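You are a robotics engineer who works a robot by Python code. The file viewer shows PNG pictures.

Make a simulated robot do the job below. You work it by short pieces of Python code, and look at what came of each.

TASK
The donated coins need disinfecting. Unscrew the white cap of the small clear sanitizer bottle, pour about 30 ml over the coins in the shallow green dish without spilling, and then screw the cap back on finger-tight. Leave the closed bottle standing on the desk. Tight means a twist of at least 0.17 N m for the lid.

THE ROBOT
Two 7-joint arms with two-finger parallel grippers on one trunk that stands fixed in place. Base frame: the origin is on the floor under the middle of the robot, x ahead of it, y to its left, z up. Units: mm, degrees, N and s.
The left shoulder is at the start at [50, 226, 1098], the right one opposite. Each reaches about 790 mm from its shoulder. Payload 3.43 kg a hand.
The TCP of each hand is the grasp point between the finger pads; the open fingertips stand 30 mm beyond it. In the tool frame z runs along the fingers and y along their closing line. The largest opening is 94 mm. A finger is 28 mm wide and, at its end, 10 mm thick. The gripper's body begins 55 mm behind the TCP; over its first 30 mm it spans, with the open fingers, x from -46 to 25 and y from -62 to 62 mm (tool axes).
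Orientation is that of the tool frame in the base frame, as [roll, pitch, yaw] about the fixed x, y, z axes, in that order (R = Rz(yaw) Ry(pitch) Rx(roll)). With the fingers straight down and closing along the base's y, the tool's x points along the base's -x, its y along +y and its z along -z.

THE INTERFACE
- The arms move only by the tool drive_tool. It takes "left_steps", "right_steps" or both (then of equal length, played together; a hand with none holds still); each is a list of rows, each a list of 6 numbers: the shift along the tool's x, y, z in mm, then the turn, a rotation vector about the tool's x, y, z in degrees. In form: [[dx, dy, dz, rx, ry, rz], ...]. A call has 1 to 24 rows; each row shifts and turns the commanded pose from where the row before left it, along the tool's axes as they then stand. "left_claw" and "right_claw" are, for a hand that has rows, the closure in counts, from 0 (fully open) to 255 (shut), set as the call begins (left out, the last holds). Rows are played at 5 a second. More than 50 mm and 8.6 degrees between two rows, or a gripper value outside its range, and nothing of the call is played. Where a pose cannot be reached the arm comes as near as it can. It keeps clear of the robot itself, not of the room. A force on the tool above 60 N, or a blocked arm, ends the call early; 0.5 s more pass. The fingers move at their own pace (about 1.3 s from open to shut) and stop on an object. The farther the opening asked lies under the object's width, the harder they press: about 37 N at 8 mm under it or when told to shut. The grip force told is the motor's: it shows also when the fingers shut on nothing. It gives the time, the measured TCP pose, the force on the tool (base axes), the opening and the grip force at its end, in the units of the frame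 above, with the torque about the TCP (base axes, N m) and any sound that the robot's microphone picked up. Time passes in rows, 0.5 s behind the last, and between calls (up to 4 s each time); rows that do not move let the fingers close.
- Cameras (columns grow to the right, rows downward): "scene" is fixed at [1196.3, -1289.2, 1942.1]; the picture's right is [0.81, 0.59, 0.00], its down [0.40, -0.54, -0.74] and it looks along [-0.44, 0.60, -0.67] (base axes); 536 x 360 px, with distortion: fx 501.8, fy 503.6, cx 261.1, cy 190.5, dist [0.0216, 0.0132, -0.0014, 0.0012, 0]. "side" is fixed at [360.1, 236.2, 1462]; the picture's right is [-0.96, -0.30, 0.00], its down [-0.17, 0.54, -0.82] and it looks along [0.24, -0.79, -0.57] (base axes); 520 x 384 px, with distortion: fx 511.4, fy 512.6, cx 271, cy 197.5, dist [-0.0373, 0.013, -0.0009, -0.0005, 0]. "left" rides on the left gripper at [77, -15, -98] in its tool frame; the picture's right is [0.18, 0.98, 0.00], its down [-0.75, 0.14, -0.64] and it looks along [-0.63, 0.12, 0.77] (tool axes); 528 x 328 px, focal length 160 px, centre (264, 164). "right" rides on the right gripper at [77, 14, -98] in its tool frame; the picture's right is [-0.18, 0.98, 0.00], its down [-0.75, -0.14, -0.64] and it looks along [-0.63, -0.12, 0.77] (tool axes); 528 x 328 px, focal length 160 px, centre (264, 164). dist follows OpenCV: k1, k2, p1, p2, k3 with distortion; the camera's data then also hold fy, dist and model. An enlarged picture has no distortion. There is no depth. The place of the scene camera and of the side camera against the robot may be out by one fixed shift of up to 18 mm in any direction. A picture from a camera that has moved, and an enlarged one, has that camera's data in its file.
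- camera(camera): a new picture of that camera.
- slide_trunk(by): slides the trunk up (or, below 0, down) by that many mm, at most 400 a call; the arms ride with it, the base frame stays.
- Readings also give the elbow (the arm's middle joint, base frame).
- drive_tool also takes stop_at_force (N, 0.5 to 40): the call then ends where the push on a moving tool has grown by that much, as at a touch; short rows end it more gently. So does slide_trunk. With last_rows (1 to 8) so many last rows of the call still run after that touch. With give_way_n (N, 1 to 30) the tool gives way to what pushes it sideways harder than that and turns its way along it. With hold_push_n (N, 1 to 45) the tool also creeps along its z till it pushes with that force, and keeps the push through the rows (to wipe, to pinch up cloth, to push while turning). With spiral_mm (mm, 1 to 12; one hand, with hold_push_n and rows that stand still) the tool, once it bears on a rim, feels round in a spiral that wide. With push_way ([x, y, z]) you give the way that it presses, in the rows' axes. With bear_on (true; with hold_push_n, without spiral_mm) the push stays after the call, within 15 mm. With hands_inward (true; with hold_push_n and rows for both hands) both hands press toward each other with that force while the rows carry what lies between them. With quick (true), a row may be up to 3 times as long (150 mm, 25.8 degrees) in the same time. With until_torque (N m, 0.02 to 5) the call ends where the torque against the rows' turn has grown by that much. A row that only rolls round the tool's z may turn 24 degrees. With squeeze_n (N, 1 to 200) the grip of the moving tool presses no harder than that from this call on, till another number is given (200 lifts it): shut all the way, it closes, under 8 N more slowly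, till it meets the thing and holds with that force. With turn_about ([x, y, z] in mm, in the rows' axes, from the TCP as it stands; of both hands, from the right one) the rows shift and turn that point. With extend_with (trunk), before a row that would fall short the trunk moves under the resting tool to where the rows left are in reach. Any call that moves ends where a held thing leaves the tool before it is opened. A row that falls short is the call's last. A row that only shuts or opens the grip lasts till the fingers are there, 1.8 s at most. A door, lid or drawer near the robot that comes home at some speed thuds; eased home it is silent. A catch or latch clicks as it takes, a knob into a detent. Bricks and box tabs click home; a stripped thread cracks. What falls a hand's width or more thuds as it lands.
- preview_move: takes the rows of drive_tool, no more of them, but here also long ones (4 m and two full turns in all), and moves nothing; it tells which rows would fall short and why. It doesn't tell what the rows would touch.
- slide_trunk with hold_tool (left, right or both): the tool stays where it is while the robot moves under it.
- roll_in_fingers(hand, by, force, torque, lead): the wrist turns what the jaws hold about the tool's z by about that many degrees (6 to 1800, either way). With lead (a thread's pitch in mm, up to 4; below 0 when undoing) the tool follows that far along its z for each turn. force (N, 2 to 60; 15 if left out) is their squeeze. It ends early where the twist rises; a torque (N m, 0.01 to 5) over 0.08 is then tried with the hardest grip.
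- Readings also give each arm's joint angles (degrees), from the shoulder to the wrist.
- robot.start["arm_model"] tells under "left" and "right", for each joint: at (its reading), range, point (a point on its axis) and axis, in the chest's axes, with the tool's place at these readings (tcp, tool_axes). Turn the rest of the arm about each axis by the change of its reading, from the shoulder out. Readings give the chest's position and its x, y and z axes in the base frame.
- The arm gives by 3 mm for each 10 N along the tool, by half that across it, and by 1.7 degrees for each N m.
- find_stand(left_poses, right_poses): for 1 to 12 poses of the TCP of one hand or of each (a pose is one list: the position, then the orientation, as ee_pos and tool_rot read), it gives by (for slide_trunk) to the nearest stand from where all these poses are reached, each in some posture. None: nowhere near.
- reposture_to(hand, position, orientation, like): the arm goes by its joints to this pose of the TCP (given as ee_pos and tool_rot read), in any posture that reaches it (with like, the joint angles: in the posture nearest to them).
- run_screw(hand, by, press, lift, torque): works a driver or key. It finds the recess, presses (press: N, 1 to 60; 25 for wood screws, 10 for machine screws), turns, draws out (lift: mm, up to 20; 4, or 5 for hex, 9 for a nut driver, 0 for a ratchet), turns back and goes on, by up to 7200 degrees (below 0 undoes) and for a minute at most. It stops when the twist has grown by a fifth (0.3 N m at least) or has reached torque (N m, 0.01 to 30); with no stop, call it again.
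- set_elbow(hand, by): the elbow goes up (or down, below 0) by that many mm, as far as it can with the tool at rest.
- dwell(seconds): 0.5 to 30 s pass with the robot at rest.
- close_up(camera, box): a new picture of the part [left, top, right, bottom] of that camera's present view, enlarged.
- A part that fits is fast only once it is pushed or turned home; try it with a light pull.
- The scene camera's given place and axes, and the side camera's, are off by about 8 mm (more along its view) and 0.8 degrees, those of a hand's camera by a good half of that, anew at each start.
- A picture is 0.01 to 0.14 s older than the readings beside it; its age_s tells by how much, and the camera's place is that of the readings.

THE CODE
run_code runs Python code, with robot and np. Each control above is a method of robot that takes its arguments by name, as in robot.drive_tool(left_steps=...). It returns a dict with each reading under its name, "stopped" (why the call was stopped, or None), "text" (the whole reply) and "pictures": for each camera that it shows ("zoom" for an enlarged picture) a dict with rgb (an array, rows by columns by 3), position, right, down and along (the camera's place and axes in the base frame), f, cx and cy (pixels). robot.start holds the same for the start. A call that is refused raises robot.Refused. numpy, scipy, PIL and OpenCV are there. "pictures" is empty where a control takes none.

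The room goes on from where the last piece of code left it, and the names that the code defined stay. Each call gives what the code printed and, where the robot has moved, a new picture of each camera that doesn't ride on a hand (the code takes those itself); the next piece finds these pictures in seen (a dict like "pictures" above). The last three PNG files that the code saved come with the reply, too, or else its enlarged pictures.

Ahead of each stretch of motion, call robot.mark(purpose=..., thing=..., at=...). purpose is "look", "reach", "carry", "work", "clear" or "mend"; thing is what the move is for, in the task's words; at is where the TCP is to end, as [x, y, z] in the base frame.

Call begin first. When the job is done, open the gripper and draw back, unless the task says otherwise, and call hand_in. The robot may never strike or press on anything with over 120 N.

Request:
begin()

```text
The code runs in /workdir/runs/start0.
clock: 0.0
left_ee_pos: [408.3, -38.8, 1051.9]
left_tool_rot: [179.9, 0.0, 180.0]
left_force: [0.0, -0.5, 0.7]
left_ft_torque: [0.0, -0.03, -0.01]
left_width: 94.0
left_gripper_force: 0.0
left_joint angles: [97.9, 5.1, -72.4, 85.0, 96.6, -108.8, 82.2]
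left_elbow: [348.7, 234.6, 1147.8]
right_ee_pos: [279.2, -381.4, 1028.2]
right_tool_rot: [179.9, -0.1, 180.0]
right_force: [0.4, 0.3, 0.1]
right_ft_torque: [-0.03, 0.01, 0.0]
right_width: 94.3
right_gripper_force: 0.1
right_joint angles: [23.7, 121.5, -14.3, 127.1, 120.3, -82.4, 24.5]
right_elbow: [2.9, -486.4, 1249.3]
trunk travel left (down, up): [-125.0, 142.0]
chest position: [-1.0, -0.1, 1097.9]
chest axes: [[1.0, -0.0002, 0.0], [0.0002, 1.0, 0.0], [0.0, 0.0, 1.0]]
at 0 s; pictures: scene, side
```

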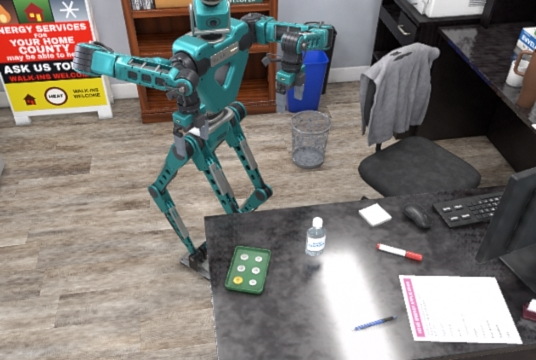

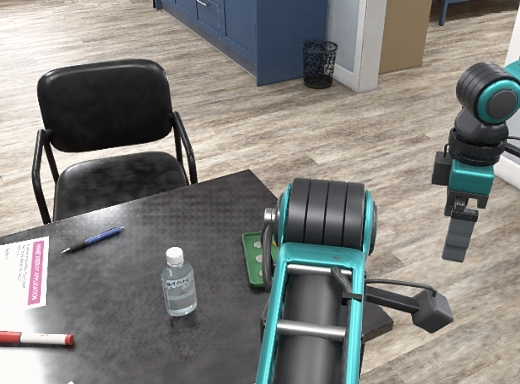

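```python
import json
from PIL import Image
S=robot.start
print(S.keys())
print(json.dumps(S['arm_model'],default=lambda o:np.array(o).tolist()))
for k,p in S['pictures'].items():
    print(k,{kk:v for kk,v in p.items() if kk!='rgb'})
z1=robot.close_up(camera='scene',box=[270,200,360,280])
z2=robot.close_up(camera='side',box=[135,235,225,325])
z3=robot.close_up(camera='scene',box=[200,225,300,305])
for z in (z1,z2,z3):
    p=z['pictures']['zoom'];print({kk:v for kk,v in p.items() if kk!='rgb'},p['rgb'].shape)
```

```text
dict_keys(['stopped', 'text', 'clock', 'left_ee_pos', 'left_tool_rot', 'left_force', 'left_ft_torque', 'left_width', 'left_gripper_force', 'left_joint angles', 'left_elbow', 'right_ee_pos', 'right_tool_rot', 'right_force', 'right_ft_torque', 'right_width', 'right_gripper_force', 'right_joint angles', 'right_elbow', 'trunk travel left (down, up)', 'chest position', 'chest axes', 'pictures', 'arm_model'])
{"left": {"at": [97.86, 5.1, -72.42, 84.99, 96.61, -108.75, 82.23], "range": [[-66.0, 170.0], [-23.0, 147.0], [-147.0, 147.0], [2.0, 144.0], [-164.0, 164.0], [-115.0, 115.0], [-172.0, 172.0]], "point": [[50.0, 161.2, 0.0], [50.0, 225.6, 0.0], [139.9, 233.7, 12.4], [350.6, 233.7, 47.6], [382.3, 148.8, 80.0], [408.0, -38.7, 144.3], [408.0, -38.7, 89.3]], "axis": [[0.0, -1.0, 0.0], [-0.1368, 0.0, 0.9906], [-0.9867, -0.089, -0.1363], [0.157, -0.3008, -0.9407], [-0.1287, 0.9381, -0.3214], [-0.9907, -0.1358, 0.0003], [0.0003, 0.0, 1.0]], "slides": [false, false, false, false, false, false, false], "tcp": [408.0, -38.7, -45.7], "tool_axes": [[-1.0, -0.0007, 0.0003], [-0.0007, 1.0, 0.0], [-0.0003, 0.0, -1.0]]}, "right": {"at": [23.74, 121.5, -14.31, 127.1, 120.31, -82.45, 24.51], "range": [[-66.0, 170.0], [-23.0, 147.0], [-147.0, 147.0], [2.0, 144.0], [-164.0, 164.0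], [-115.0, 115.0], [-172.0, 172.0]], "point": [[50.0, -161.2, 0.0], [50.0, -225.6, 0.0], [30.8, -303.3, 43.6], [5.5, -487.2, 149.2], [98.8, -463.7, 146.9], [279.1, -381.5, 120.7], [279.1, -381.5, 65.7]], "axis": [[0.0, -1.0, 0.0], [-0.9154, 0.0, -0.4026], [-0.2103, -0.8527, 0.4782], [-0.1065, 0.5062, 0.8558], [0.902, 0.4114, -0.1311], [0.415, -0.9098, 0.0002], [0.0004, 0.0, -1.0]], "slides": [false, false, false, false, false, false, false], "tcp": [279.2, -381.5, -69.3], "tool_axes": [[-1.0, -0.0001, -0.0004], [-0.0001, 1.0, 0.0], [0.0004, 0.0, -1.0]]}}
scene {'position': array([ 1196.3, -1289.2,  1942.1]), 'right': array([0.8072, 0.5903, 0.    ]), 'down': array([ 0.3961, -0.5416, -0.7415]), 'along': array([-0.4377,  0.5985, -0.671 ]), 'f': 501.8, 'cx': 261.1, 'cy': 190.5, 'fy': 503.6, 'dist': array([ 0.0216,  0.0132, -0.0014,  0.0012,  0.    ]), 'model': 'radial', 'age_s': 0.117}
right {'position': array([ 200.7, -366.9, 1124.7]), 'right': array([1.846e-01, 9.828e-01, 1.000e-04]), 'down': array([ 0.7535, -0.1416,  0.642 ]), 'along': array([ 0.631 , -0.1184, -0.7668]), 'f': 159.9, 'cx': 264.0, 'cy': 164.0, 'age_s': 0.132}
left {'position': array([ 330.1,  -53.1, 1150.9]), 'right': array([-1.846e-01,  9.828e-01, -1.000e-04]), 'down': array([0.7536, 0.1416, 0.6419]), 'along': array([ 0.6308,  0.1184, -0.7668]), 'f': 159.9, 'cx': 264.0, 'cy': 164.0, 'age_s': 0.114}
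side {'position': array([ 360.1,  236.2, 1462. ]), 'right': array([-0.9551, -0.2964,  0.    ]), 'down': array([-0.1678,  0.5406, -0.8244]), 'along': array([ 0.2443, -0.7873, -0.566 ]), 'f': 511.4, 'cx': 271.0, 'cy': 197.5, 'fy': 512.6, 'dist': array([-0.0373,  0.013 , -0.0009, -0.0005,  0.    ]), 'model': 'radial', 'age_s': 0.136}
{'position': array([ 1196.3, -1289.2,  1942.1]), 'right': array([0.8072, 0.5903, 0.    ]), 'down': array([ 0.3961, -0.5416, -0.7415]), 'along': array([-0.4377,  0.5985, -0.671 ]), 'f': 2249.5, 'cx': 26.5, 'cy': -42.7, 'age_s': 0.117} (357, 536, 3)
{'position': array([ 360.1,  236.2, 1462. ]), 'right': array([-0.9551, -0.2964,  0.    ]), 'down': array([-0.1678,  0.5406, -0.8244]), 'along': array([ 0.2443, -0.7873, -0.566 ]), 'f': 2178.3, 'cx': 648.9, 'cy': -159.6, 'age_s': 0.136} (385, 520, 3)
{'position': array([ 1196.3, -1289.2,  1942.1]), 'right': array([0.8072, 0.5903, 0.    ]), 'down': array([ 0.3961, -0.5416, -0.7415]), 'along': array([-0.4377,  0.5985, -0.671 ]), 'f': 2249.5, 'cx': 317.7, 'cy': -154.0, 'age_s': 0.117} (357, 536, 3)
at 0 s; pictures: 002_zoom.png, 003_zoom.png, 004_zoom.png
```

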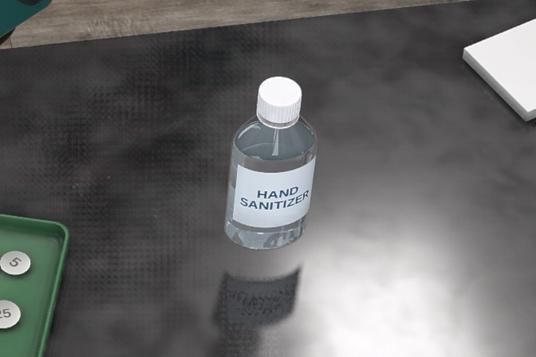

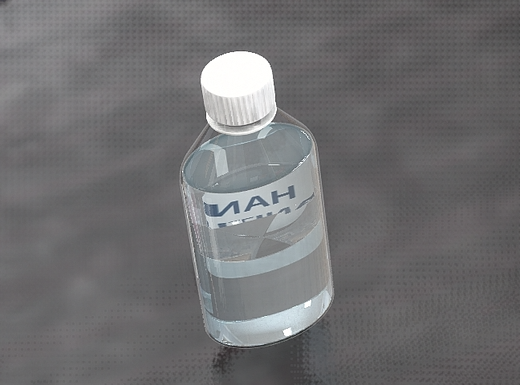

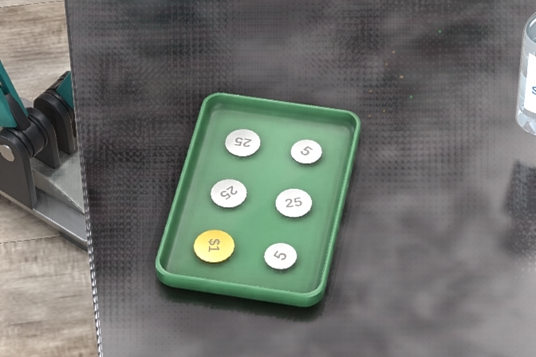

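```python
def save(p,name,scale=2):
    im=Image.fromarray(np.asarray(p['rgb']).astype(np.uint8))
    if scale!=1: im=im.resize((int(im.width*scale),int(im.height*scale)),Image.LANCZOS)
    im.save(name)
save(S['pictures']['left'],'l.png');save(S['pictures']['right'],'r.png');save(S['pictures']['scene'],'s.png')
```

```text
at 0 s; pictures: l.png, r.png, s.png
```

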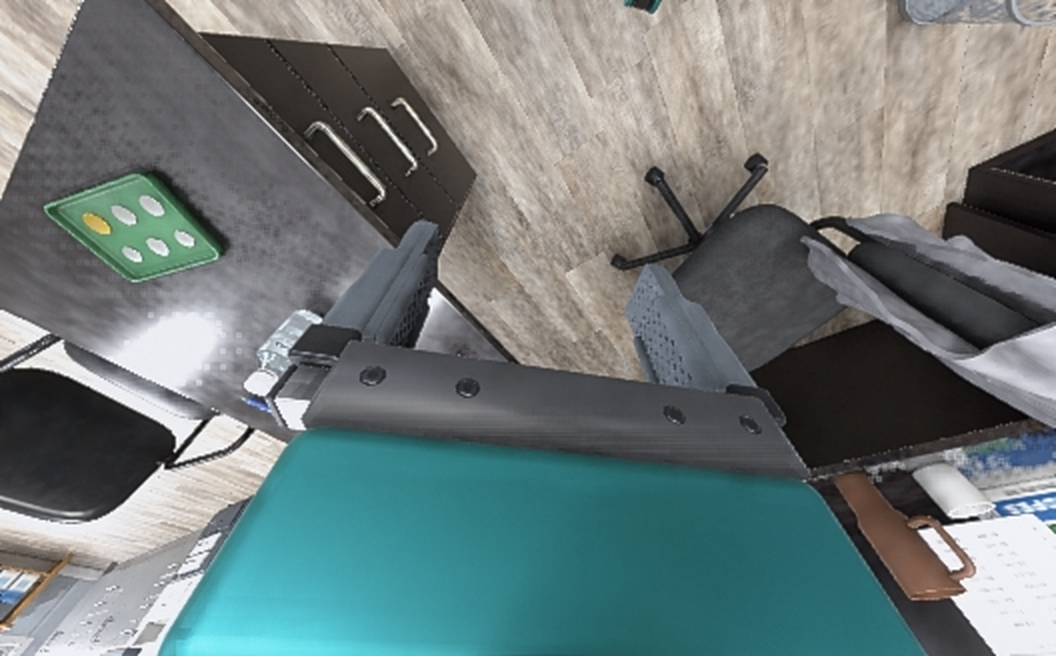

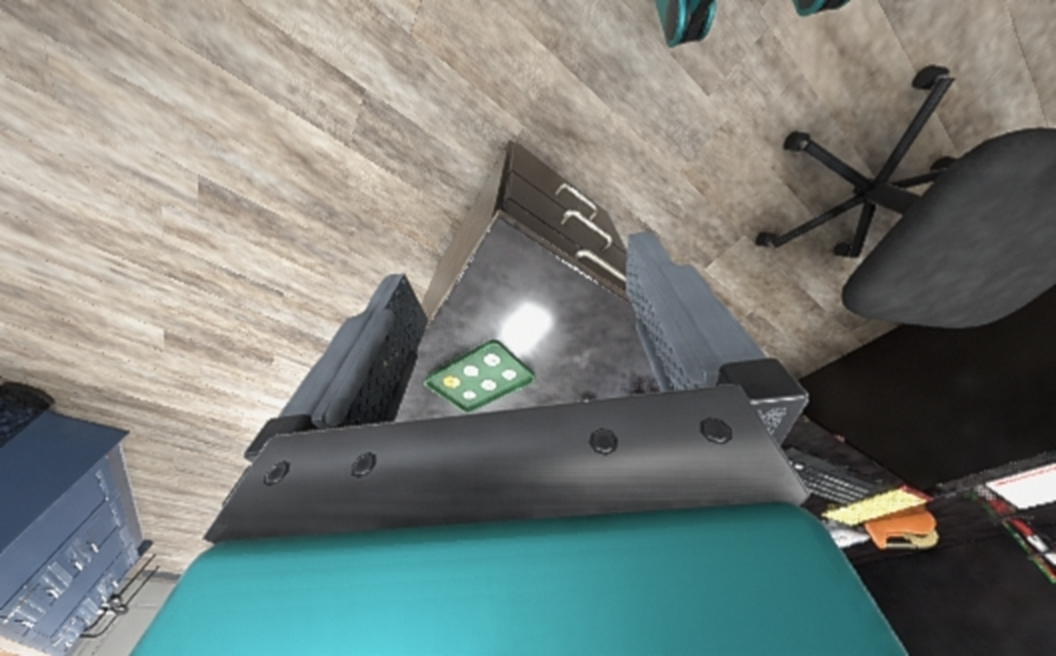

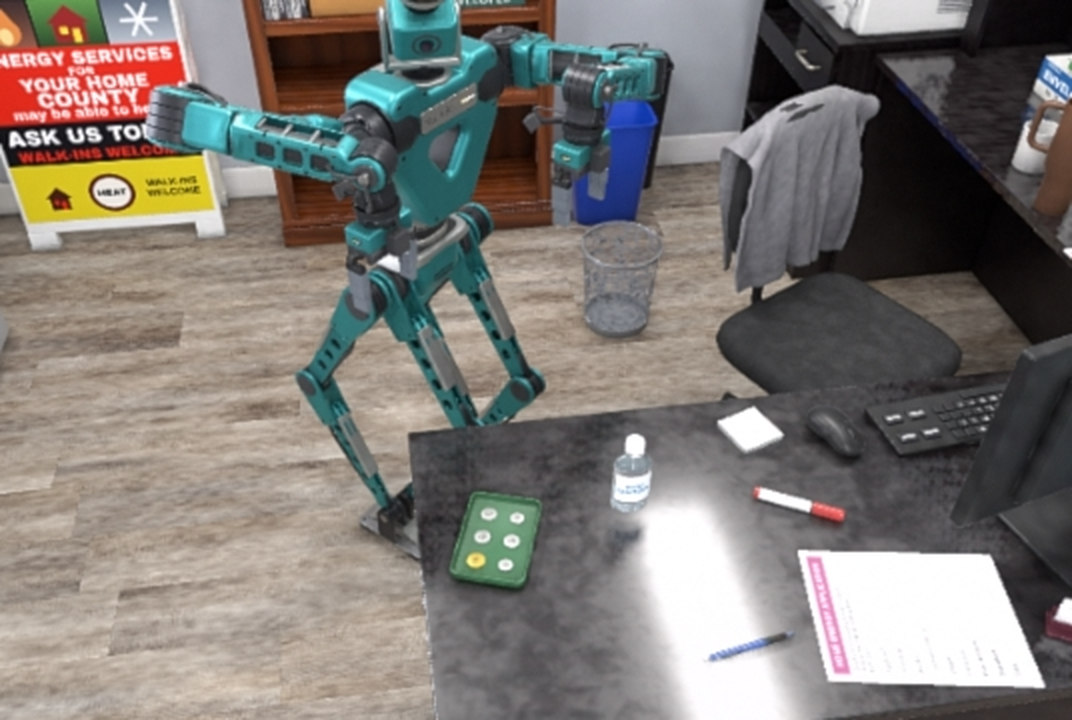

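```python
import cv2
from scipy.spatial.transform import Rotation as Rot
from scipy.optimize import least_squares
np.set_printoptions(precision=2,suppress=True,linewidth=150)
def ray(p,u,v):
    if 'dist' in p:
        K=np.array([[p['f'],0,p['cx']],[0,p.get('fy',p['f']),p['cy']],[0,0,1]])
        x,y=cv2.undistortPoints(np.array([[[u,v]]],float),K,np.array(p['dist']))[0,0]
    else:
        x=(u-p['cx'])/p['f'];y=(v-p['cy'])/p['f']
    d=x*np.array(p['right'])+y*np.array(p['down'])+np.array(p['along'])
    return np.array(p['position'],float),d/np.linalg.norm(d)
def proj(p,X):
    X=np.atleast_2d(X)-np.array(p['position'])
    c=np.stack([X@p['right'],X@p['down'],X@p['along']],1)
    if 'dist' in p:
        K=np.array([[p['f'],0,p['cx']],[0,p.get('fy',p['f']),p['cy']],[0,0,1]])
        return cv2.projectPoints(c,np.zeros(3),np.zeros(3),K,np.array(p['dist']))[0][:,0]
    return np.stack([p['f']*c[:,0]/c[:,2]+p['cx'],p['f']*c[:,1]/c[:,2]+p['cy']],1)
def tri(rays):
    A=np.zeros((3,3));b=np.zeros(3)
    for o,d in rays:
        M=np.eye(3)-np.outer(d,d);A+=M;b+=M@o
    X=np.linalg.solve(A,b)
    return X,[float(np.linalg.norm(np.cross(X-o,d)).round(1)) for o,d in rays]
def onz(r,z):
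    o,d=r;return o+d*(z-o[2])/d[2]
Z1,Z2,Z3=[z['pictures']['zoom'] for z in (z1,z2,z3)]
P0=S['pictures']
print('cap top',tri([ray(Z1,280,90),ray(Z2,237,72)]))
print('cap top',tri([ray(Z1,280,90),ray(Z2,237,72),ray(P0['left'],130,192)]))
def zoom(cam,box,name=None,scale=2):
    p=robot.close_up(camera=cam,box=box)['pictures']['zoom']
    if name: save(p,name,scale)
    return p
ZL=zoom('left',[15,70,125,150],'zl.png')
ZR=zoom('right',[200,160,280,215],'zr.png')
ZL2=zoom('left',[105,145,185,210],'zl2.png')
```

```text
cap top (array([ 718.53, -355.57,  887.56]), [0.8, 0.8])
cap top (array([ 717.16, -348.37,  881.15]), [1.3, 9.9, 10.3])
at 0 s; pictures: zl.png, zr.png, zl2.png
```

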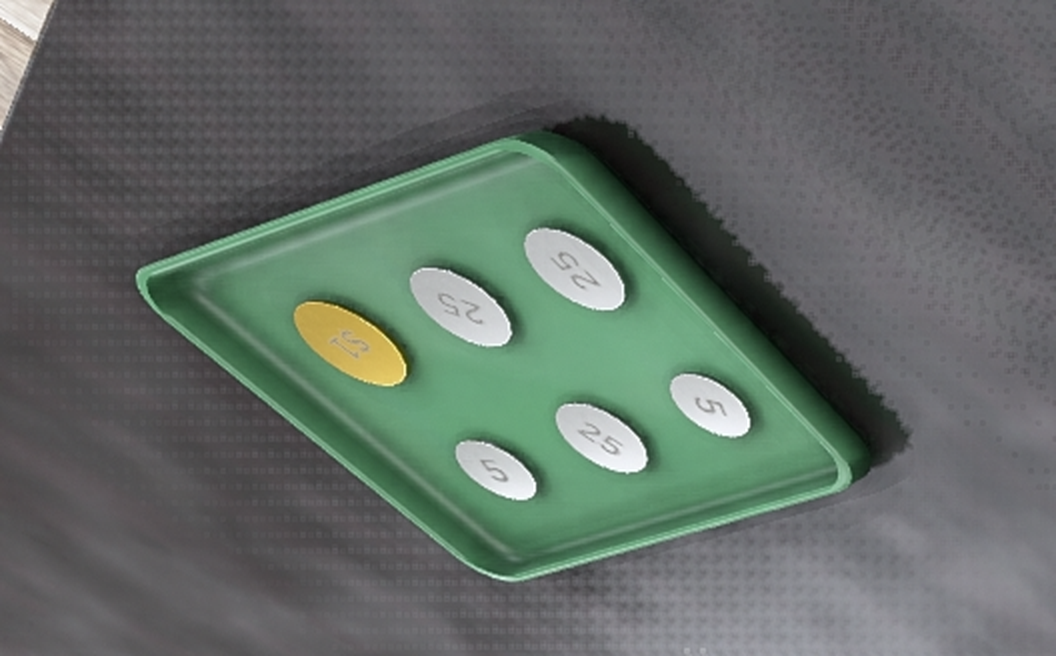

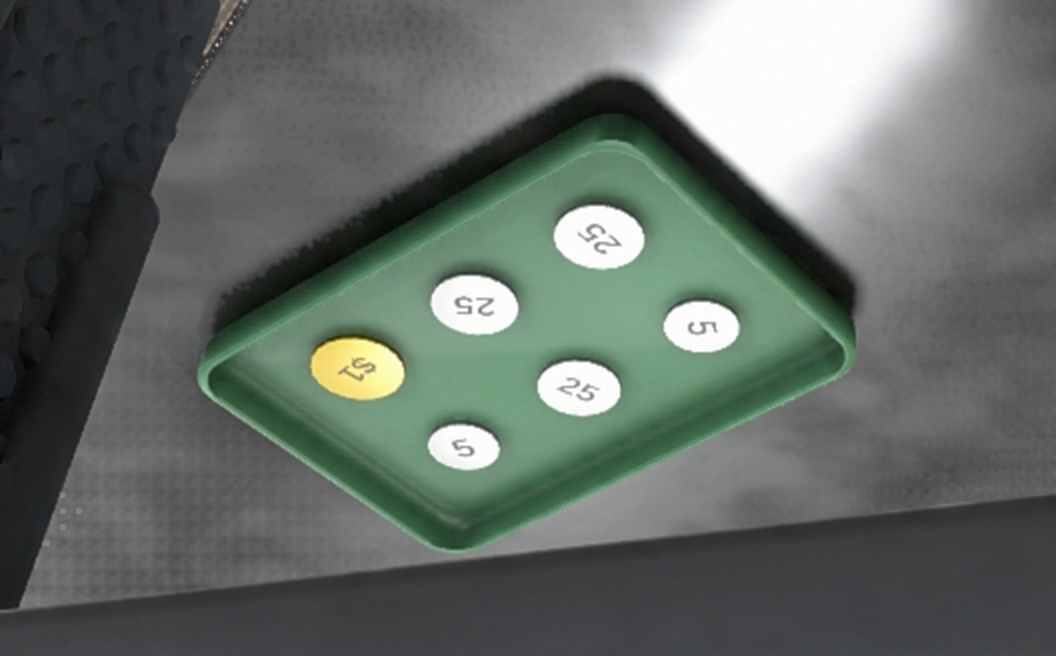

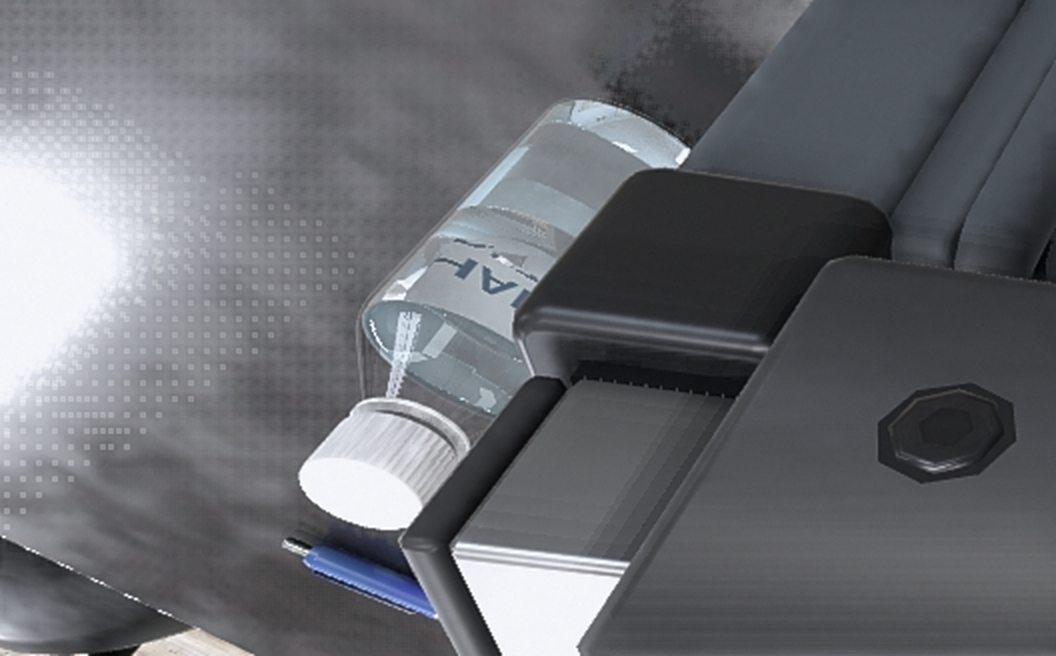

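```python
coins_s=[(242.3,143),(306.3,151.7),(228.3,193.3),(294,203),(214,246),(280.7,256)]
coins_l=np.array([(575,268),(710,405),(461,307),(602,438),(350,343),(496,470)])/2
coins_r=np.array([(599,236),(702,326),(475,304),(579,387),(357,368),(464,447)])/2
for a,b,c in zip(coins_s,coins_l,coins_r):
    print(tri([ray(Z3,*a),ray(ZL,*b),ray(ZR,*c)]),tri([ray(ZL,*b),ray(ZR,*c)]))
print('cap',tri([ray(Z1,280,90),ray(Z2,237,72),ray(ZL2,361/2,492/2)]))
ZS4=zoom('side',[200,150,300,300],'a.png')
ZS5=zoom('side',[0,210,140,360],'b.png')
ZC4=zoom('scene',[340,230,450,345],'c.png')
```

```text
(array([ 557.91, -496.64,  746.88]), [4.9, 5.7, 7.5]) (array([ 557.75, -492.98,  749.62]), [6.1, 6.1])
(array([ 598.61, -476.78,  747.74]), [5.3, 5.4, 7.5]) (array([ 598.28, -473.05,  750.64]), [5.9, 5.9])
(array([ 577.69, -538.12,  747.53]), [4.6, 5.9, 7.4]) (array([ 577.69, -534.69,  749.76]), [6.2, 6.2])
(array([ 618.43, -518.39,  747.74]), [4.7, 5.7, 7.3]) (array([ 618.34, -515.09,  749.96]), [6.0, 6.0])
(array([ 597.34, -579.75,  748.12]), [4.0, 6.3, 7.4]) (array([ 597.34, -576.71,  749.92]), [6.5, 6.5])
(array([ 638.09, -559.88,  748.48]), [4.5, 6.1, 7.5]) (array([ 637.88, -556.57,  750.57]), [6.4, 6.4])
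cap (array([ 718.08, -349.43,  883.29]), [1.9, 7.6, 8.5])
at 0 s; pictures: a.png, b.png, c.png
```

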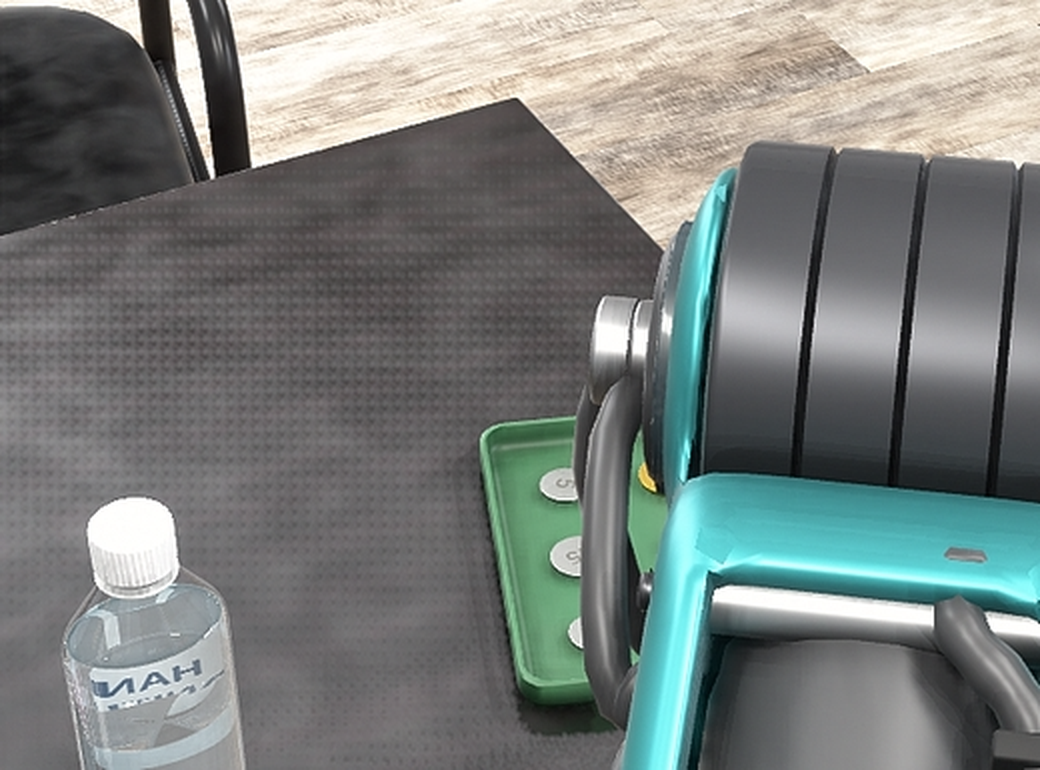

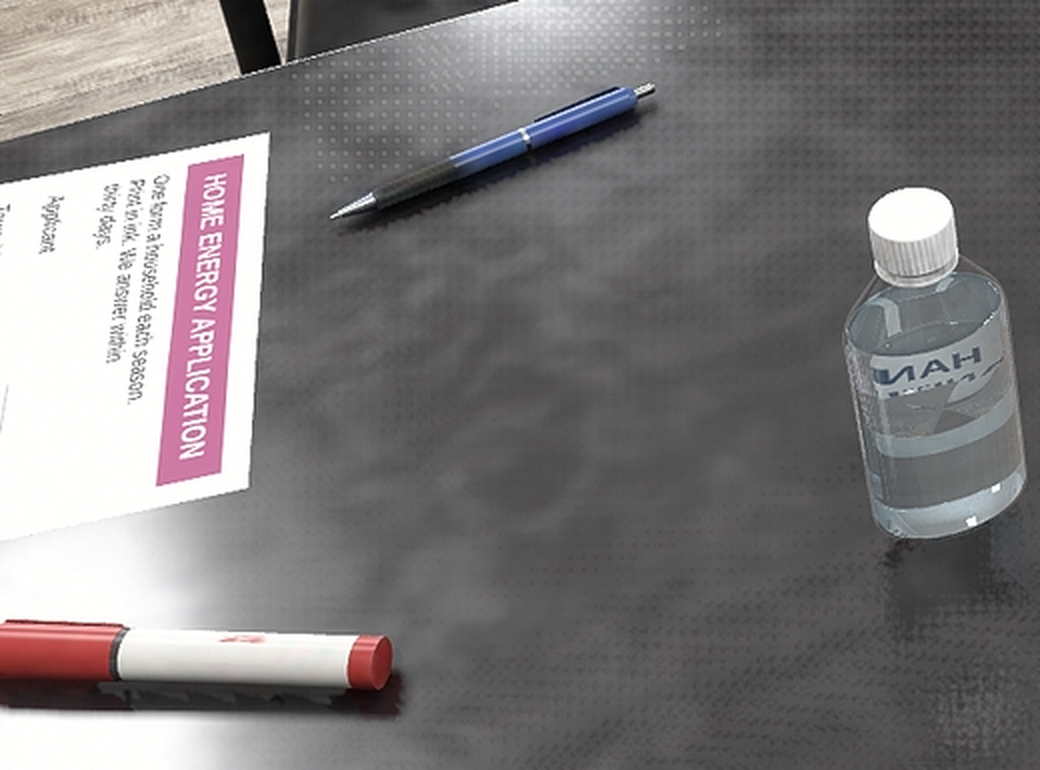

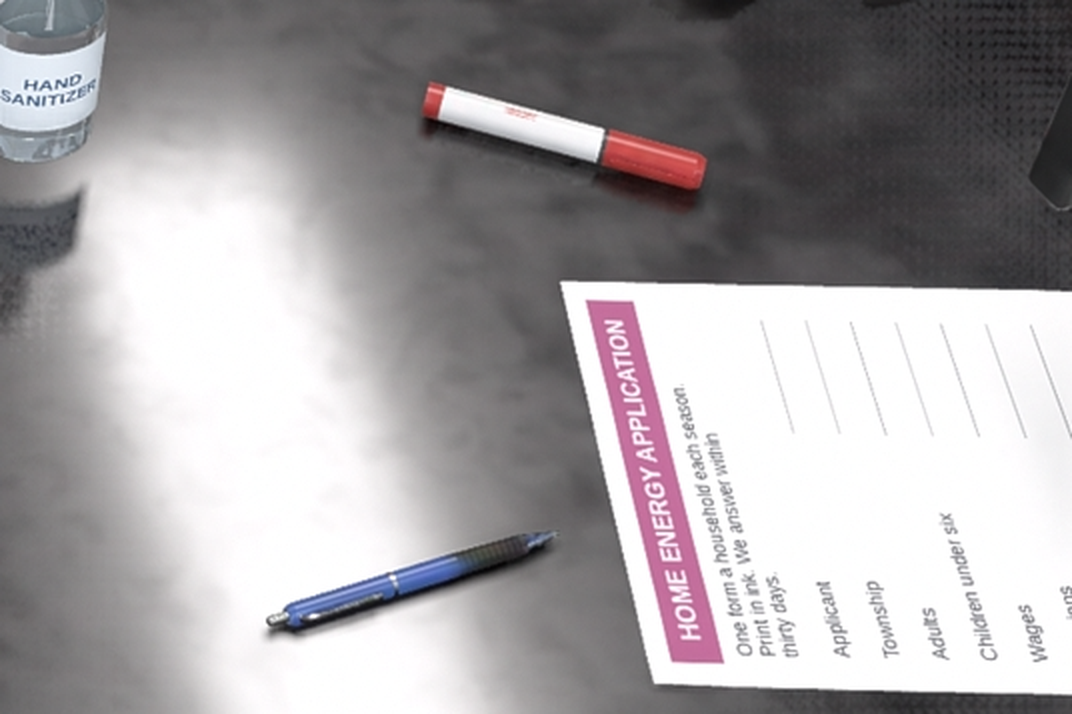

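```python
def grid(ps,name,cols=2,scale=1.5):
    ims=[Image.fromarray(np.asarray(p['rgb']).astype(np.uint8)) for p in ps]
    W=int(540*scale);H=int(390*scale)
    rows=(len(ims)+cols-1)//cols
    G=Image.new('RGB',(W*cols,H*rows))
    for i,im in enumerate(ims):
        G.paste(im.resize((int(im.width*scale),int(im.height*scale)),Image.LANCZOS),((i%cols)*W,(i//cols)*H))
    G.save(name)
ZA=zoom('scene',[155,105,225,170],'a.png')
ZB=zoom('side',[420,170,510,270],'b.png')
ZC=zoom('scene',[255,55,325,120],'c.png')
print(proj(ZA,[[279.2,-381.4+47,998.2],[279.2,-381.4-47,998.2]])*2)
print(proj(ZB,[[279.2,-381.4+47,998.2],[279.2,-381.4-47,998.2]])*2)
print(proj(ZC,[[408.3,-38.8+47,1021.9],[408.3,-38.8-47,1021.9]])*2)
```

```text
[[711.56 316.39]
 [491.   475.84]]
[[417.84 705.25]
 [425.56 397.84]]
[[631.18 428.62]
 [461.78 561.24]]
at 0 s; pictures: a.png, b.png, c.png
```

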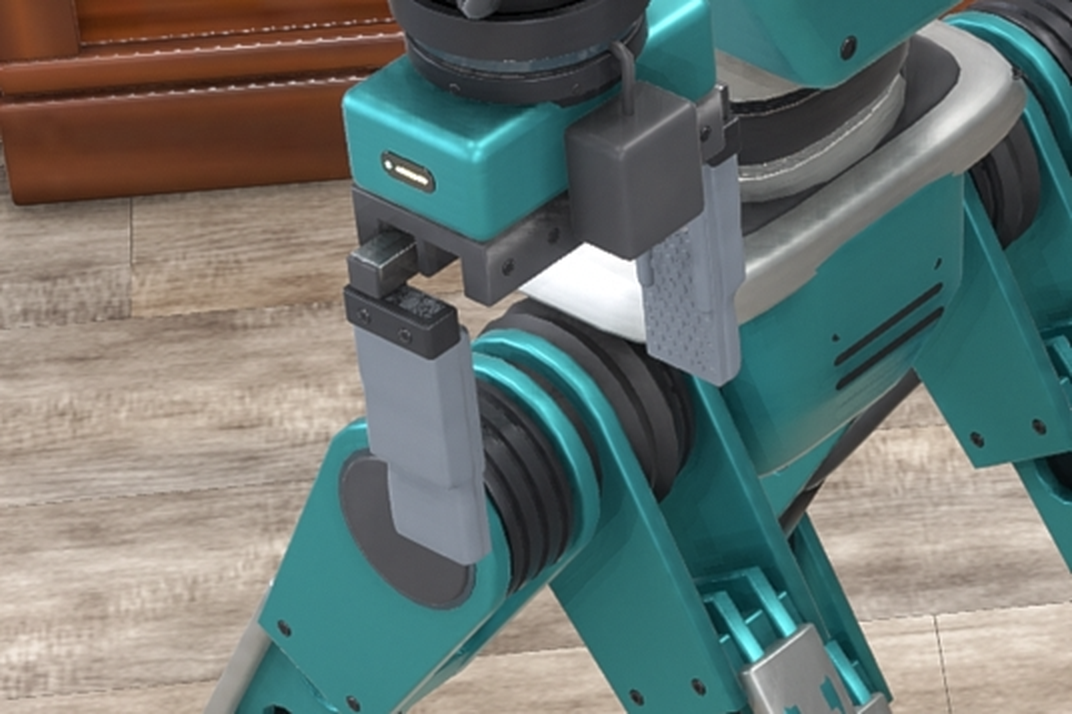

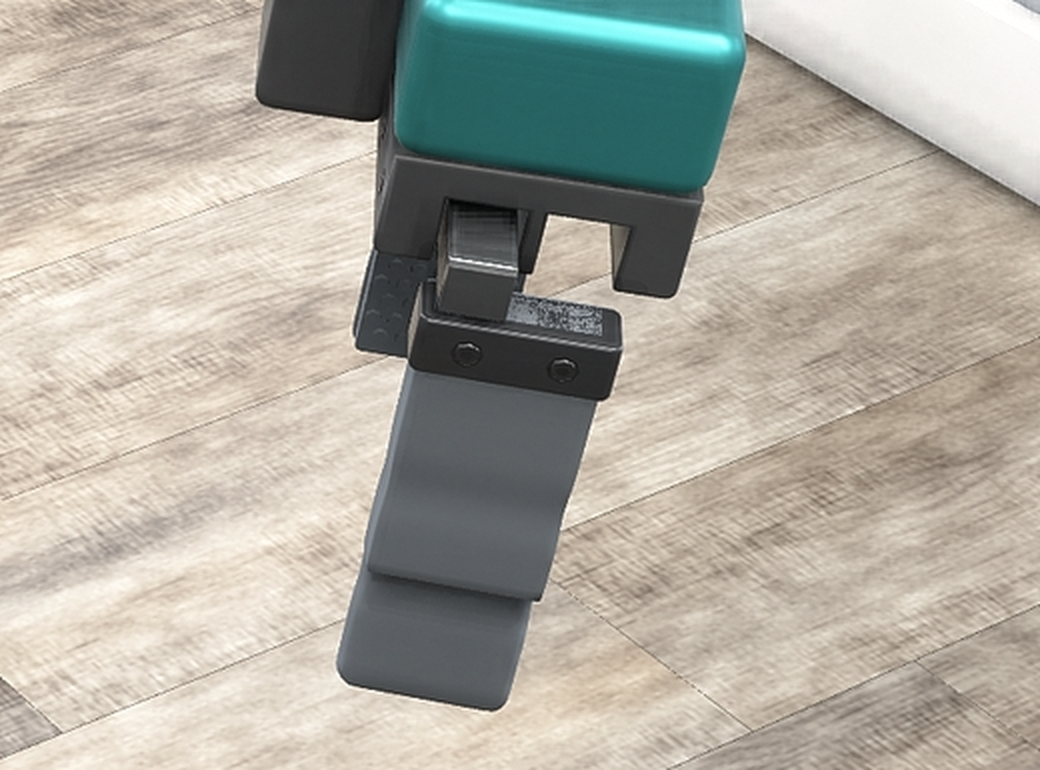

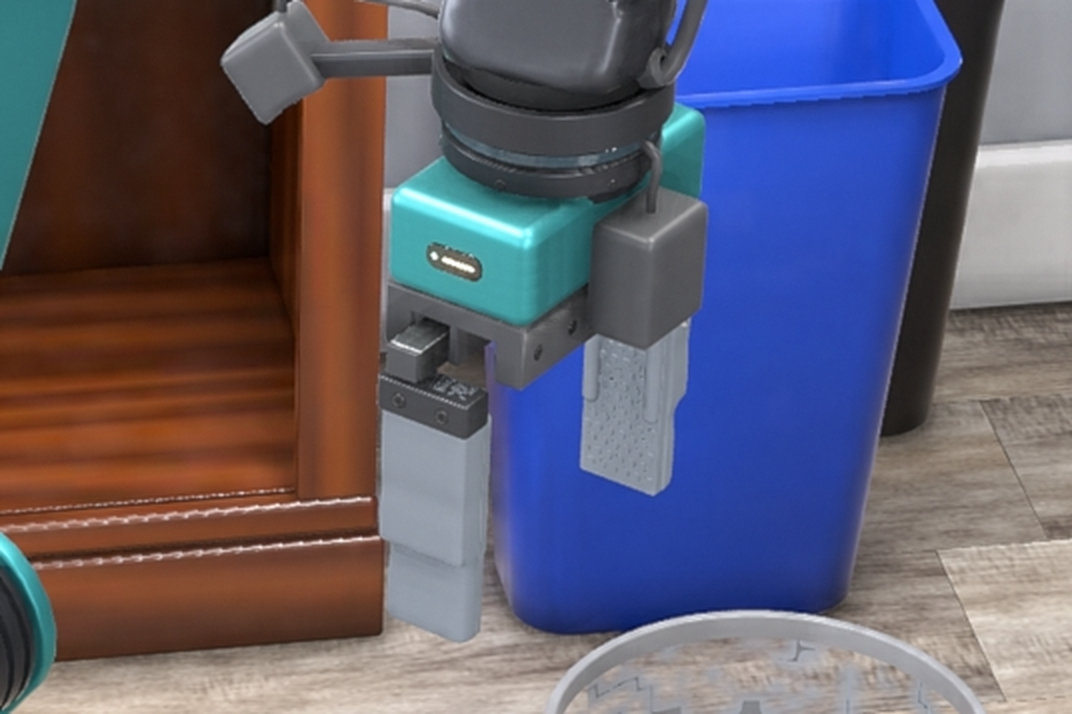

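```python
def Rm(rpy): return Rot.from_euler('xyz',rpy,degrees=True).as_matrix()
ZLf=zoom('left',[180,95,360,205],'a.png')
ZRf=zoom('right',[170,95,360,213],'b.png')
ZCc=zoom('scene',[185,200,255,250],None)
ZSc=zoom('side',[350,285,420,345],None)
ZRc=zoom('right',[225,60,325,150],None)
grid([ZCc,ZSc,ZRc],'c.png',scale=1)
for h,Z in (('left',ZLf),('right',ZRf)):
    R=Rm(S[h+'_tool_rot']);p=np.array(S[h+'_ee_pos'])
    pts=[p+R@np.array([x,y,30]) for y in(-47,47) for x in (14,-14)]
    print(proj(Z,pts)*2)
```

```text
[[188.98 139.76]
 [192.36 300.05]
 [802.82 245.88]
 [739.98 384.03]]
[[225.11 236.58]
 [285.7  367.65]
 [813.95 136.47]
 [810.19 288.98]]
at 0 s; pictures: a.png, b.png, c.png
```

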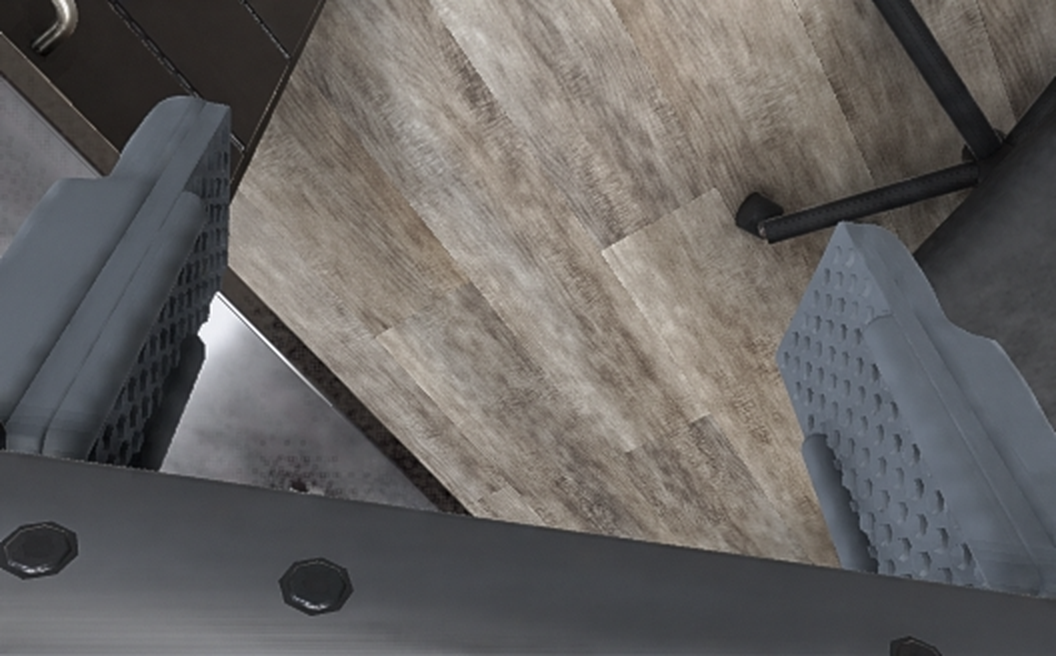

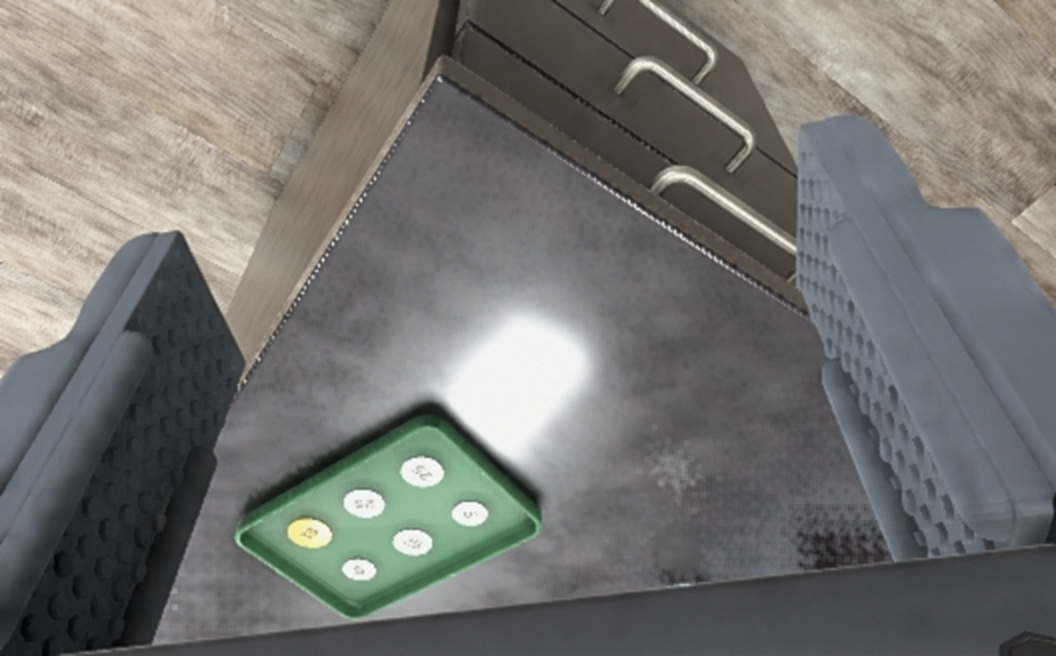

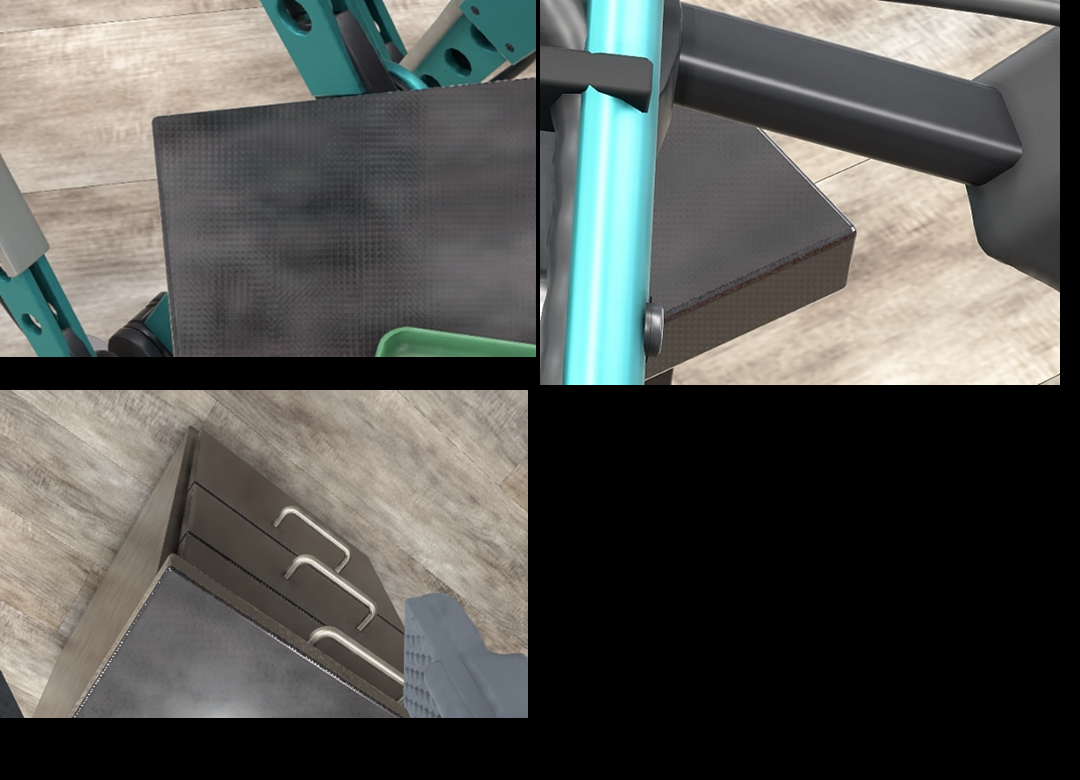

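```python
OBS=[] # (cam, pic, uv, name or known point, sigma_px)
def ob(cam,p,uv,key,sc=1,sig=1.0): OBS.append((cam,p,np.array(uv,float)/sc,key,sig))
for i,(a,b,c) in enumerate(zip(coins_s,coins_l,coins_r)):
    ob('scene',Z3,a,f'c{i}');ob('left',ZL,b,f'c{i}');ob('right',ZR,c,f'c{i}')
ob('side',ZS4,(563,485),'c5',2,1.5);ob('side',ZS4,(574,556),'c3',2,2)
ob('scene',Z1,(280,90.5),'cap');ob('side',Z2,(236.5,72.5),'cap');ob('left',ZL2,(361,492),'cap',2,1.5)
ob('side',ZS5,(269,133),'p1',2);ob('scene',ZC4,(653,683),'p1',2)
ob('side',ZS5,(248,487),'p2',2);ob('scene',ZC4,(560,281),'p2',2)
ob('side',ZS5,(526,139),'penring',2);ob('scene',ZC4,(395,583),'penring',2)
ob('side',ZS5,(653,88),'penend',2);ob('scene',ZC4,(268,622),'penend',2);ob('left',ZL2,(285,544),'penend',2,2)
ob('scene',ZCc,(153,117),'corner',1,2);ob('side',ZSc,(855-540,229),'corner',1,2);ob('right',ZRc,(170,567-390),'corner',1,2)
def toolpt(r,h,v): return np.array(r[h+'_ee_pos'])+Rm(r[h+'_tool_rot'])@np.array(v,float)
ob('scene',ZA,(685,370),toolpt(S,'right',[0,47,30]),2,3);ob('scene',ZA,(434,548),toolpt(S,'right',[0,-57,29]),2,4)
ob('side',ZB,(421,697),toolpt(S,'right',[0,56,30]),2,4);ob('side',ZB,(353,349),toolpt(S,'right',[-14,-47,30]),2,4)
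ob('scene',ZC,(618,482),toolpt(S,'left',[0,47,30]),2,3);ob('scene',ZC,(424,628),toolpt(S,'left',[0,-57,29]),2,4)
for uv,v in zip([(231,105),(229,266),(838,221),(776,358)],[(14,-47,30),(-14,-47,30),(14,47,30),(-14,47,30)]): ob('left',ZLf,uv,toolpt(S,'left',v),2,3)
for uv,v in zip([(180,231),(245,362),(799,125),(797,285)],[(14,-47,30),(-14,-47,30),(14,47,30),(-14,47,30)]): ob('right',ZRf,uv,toolpt(S,'right',v),2,3)
CAMS=['scene','side','left','right']
CORR={c:np.zeros(6) for c in CAMS}
def fix(p,cam,corr=None):
    c=(corr or CORR)[cam]
    A=np.stack([p['right'],p['down'],p['along']],1)
    B=A@Rot.from_rotvec(c[3:],degrees=True).as_matrix()
    q=dict(p);q['position']=np.array(p['position'])+A@c[:3]
    q['right'],q['down'],q['along']=B.T
    return q
def bundle(verbose=True):
    global CORR,PT
    names=sorted({o[3] for o in OBS if isinstance(o[3],str)})
    X0=[tri([ray(fix(o[1],o[0]),*o[2]) for o in OBS if isinstance(o[3],str) and o[3]==n])[0] for n in names]
    def res(x,rep=False):
        corr={c:x[6*i:6*i+6] for i,c in enumerate(CAMS)}
        sh=x[24:27]
        pts=dict(zip(names,x[27:].reshape(-1,3)))
        r=[]
        for cam,p,uv,k,sig in OBS:
            X=pts[k] if isinstance(k,str) else k
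            e=proj(fix(p,cam,corr),X)[0]-uv
            if rep: print(cam,k,e)
            r+=list(e/sig)
        for c in CAMS:
            if c in('scene','side'):
                A=np.stack([P0[c]['right'],P0[c]['down'],P0[c]['along']],1)
                r+=list((corr[c][:3]-A.T@sh)/np.array([5,5,8]))+list(corr[c][3:]/0.5)
            else: r+=list(corr[c][:3]/3)+list(corr[c][3:]/0.35)
        r+=list(sh/8)
        zs=np.array([pts[f'c{i}'][2] for i in range(6)]);r+=list((zs-zs.mean())/0.3)
        r+=[(pts['p1'][2]-pts['corner'][2])/1,(pts['p2'][2]-pts['corner'][2])/1,(zs.mean()-4-pts['corner'][2])/2]
        return np.array(r)
    x0=np.concatenate([CORR[c] for c in CAMS]+[np.zeros(3)]+X0)
    s=least_squares(res,x0)
    if verbose: res(s.x,True)
    CORR={c:s.x[6*i:6*i+6] for i,c in enumerate(CAMS)}
    PT=dict(zip(names,s.x[27:].reshape(-1,3)))
    sd=np.sqrt(np.diag(np.linalg.inv(s.jac.T@s.jac)))[27:].reshape(-1,3)
    print('cost',s.cost,CORR,s.x[24:27])
    for n,e in zip(names,sd): print(n,PT[n],e)
bundle()
```

```text
scene c0 [ 0.36 -0.27]
left c0 [-0.39  0.13]
right c0 [ 0.06 -0.09]
scene c1 [0.12 0.17]
left c1 [ 0.15 -0.21]
right c1 [-0.09 -0.03]
scene c2 [ 0.55 -0.07]
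left c2 [-0.17 -0.17]
right c2 [-0.13 -0.08]
scene c3 [0.04 0.06]
left c3 [-0.01  0.05]
right c3 [0.19 0.56]
scene c4 [0.01 0.21]
left c4 [0.03 0.06]
right c4 [ 0.04 -0.27]
scene c5 [0.12 0.31]
left c5 [0.19 0.12]
right c5 [-0.05 -0.1 ]
side c5 [1.09 0.24]
side c3 [2.79 0.51]
scene cap [-0.33  0.17]
side cap [0.04 0.26]
left cap [-0.07  0.99]
side p1 [0.42 0.19]
scene p1 [0.4  0.02]
side p2 [-0.13 -0.16]
scene p2 [-0.12 -0.14]
side penring [-1.31 -0.04]
scene penring [-1.36  0.14]
side penend [ 0.18 -0.6 ]
scene penend [ 0.22 -0.07]
left penend [ 1.08 -1.32]
scene corner [ 0.28 -0.62]
side corner [0.03 0.11]
right corner [-0.84  0.4 ]
scene [ 279.15 -334.35  998.28] [-0.86 -0.63]
scene [ 279.15 -438.35  999.1 ] [-0.12 -1.85]
side [ 279.15 -325.35  998.3 ] [-2.42 -2.21]
side [ 293.15 -428.35  998.09] [-1.17  0.34]
scene [ 408.3     8.25 1021.98] [-1.64 -0.31]
scene [ 408.3   -95.75 1022.8 ] [ 0.26 -0.8 ]
left [ 394.3   -85.75 1021.82] [0.28 0.29]
left [ 422.3   -85.75 1021.82] [0.15 1.34]
left [ 394.3     8.25 1021.98] [ 0.27 -1.43]
left [ 422.3     8.25 1021.98] [-2.28  0.3 ]
right [ 265.15 -428.35  998.14] [ 1.76 -1.25]
right [ 293.15 -428.35  998.09] [2.97 1.7 ]
right [ 265.15 -334.35  998.31] [-1.04 -0.39]
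right [ 293.15 -334.35  998.26] [-1.21 -0.35]
cost 17.344101039868693 {'scene': array([ 3.83, -0.33, 17.71,  0.62,  0.11, -0.14]), 'side': array([-2.32,  7.96, -8.58,  0.11, -0.02,  0.08]), 'left': array([-5.11,  5.1 , -0.76,  0.07, -0.18, -0.47]), 'right': array([ 4.21, -0.17,  5.96, -0.14,  0.11, -0.08])} [-1.19  8.04 -4.66]
c0 [ 554.72 -486.42  762.85] [1.31 1.36 1.57]
c1 [ 594.6  -467.31  762.97] [1.39 1.37 1.57]
c2 [ 574.32 -526.92  762.91] [1.42 1.49 1.58]
c3 [ 614.31 -507.87  762.87] [1.48 1.49 1.58]
c4 [ 593.82 -567.71  762.98] [1.53 1.62 1.6 ]
c5 [ 633.85 -548.5   762.99] [1.57 1.61 1.6 ]
cap [ 713.21 -337.74  894.12] [1.58 1.39 1.21]
corner [ 335.61 -422.43  757.7 ] [0.94 1.2  1.6 ]
p1 [1086.67 -444.94  757.91] [2.86 2.42 1.81]
p2 [ 962.63 -267.69  757.43] [2.46 2.06 1.69]
penend [ 941.78 -518.02  762.29] [2.42 2.13 1.96]
penring [ 975.8  -469.28  762.4 ] [2.51 2.21 1.98]
at 0 s; pictures: none, as the robot has not moved
```

```python
B1=fix(zoom('scene',[295,212,337,262],'a.png',2),'scene')
B2=fix(zoom('side',[150,243,210,320],'b.png',2),'side')
B3=fix(ZL2,'left')
print(B1['f'],B2['f'],B1['rgb'].shape,B2['rgb'].shape)
```

```text
3602.4 2548.6 (357, 536, 3) (385, 520, 3)
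at 0 s; pictures: a.png, b.png
```

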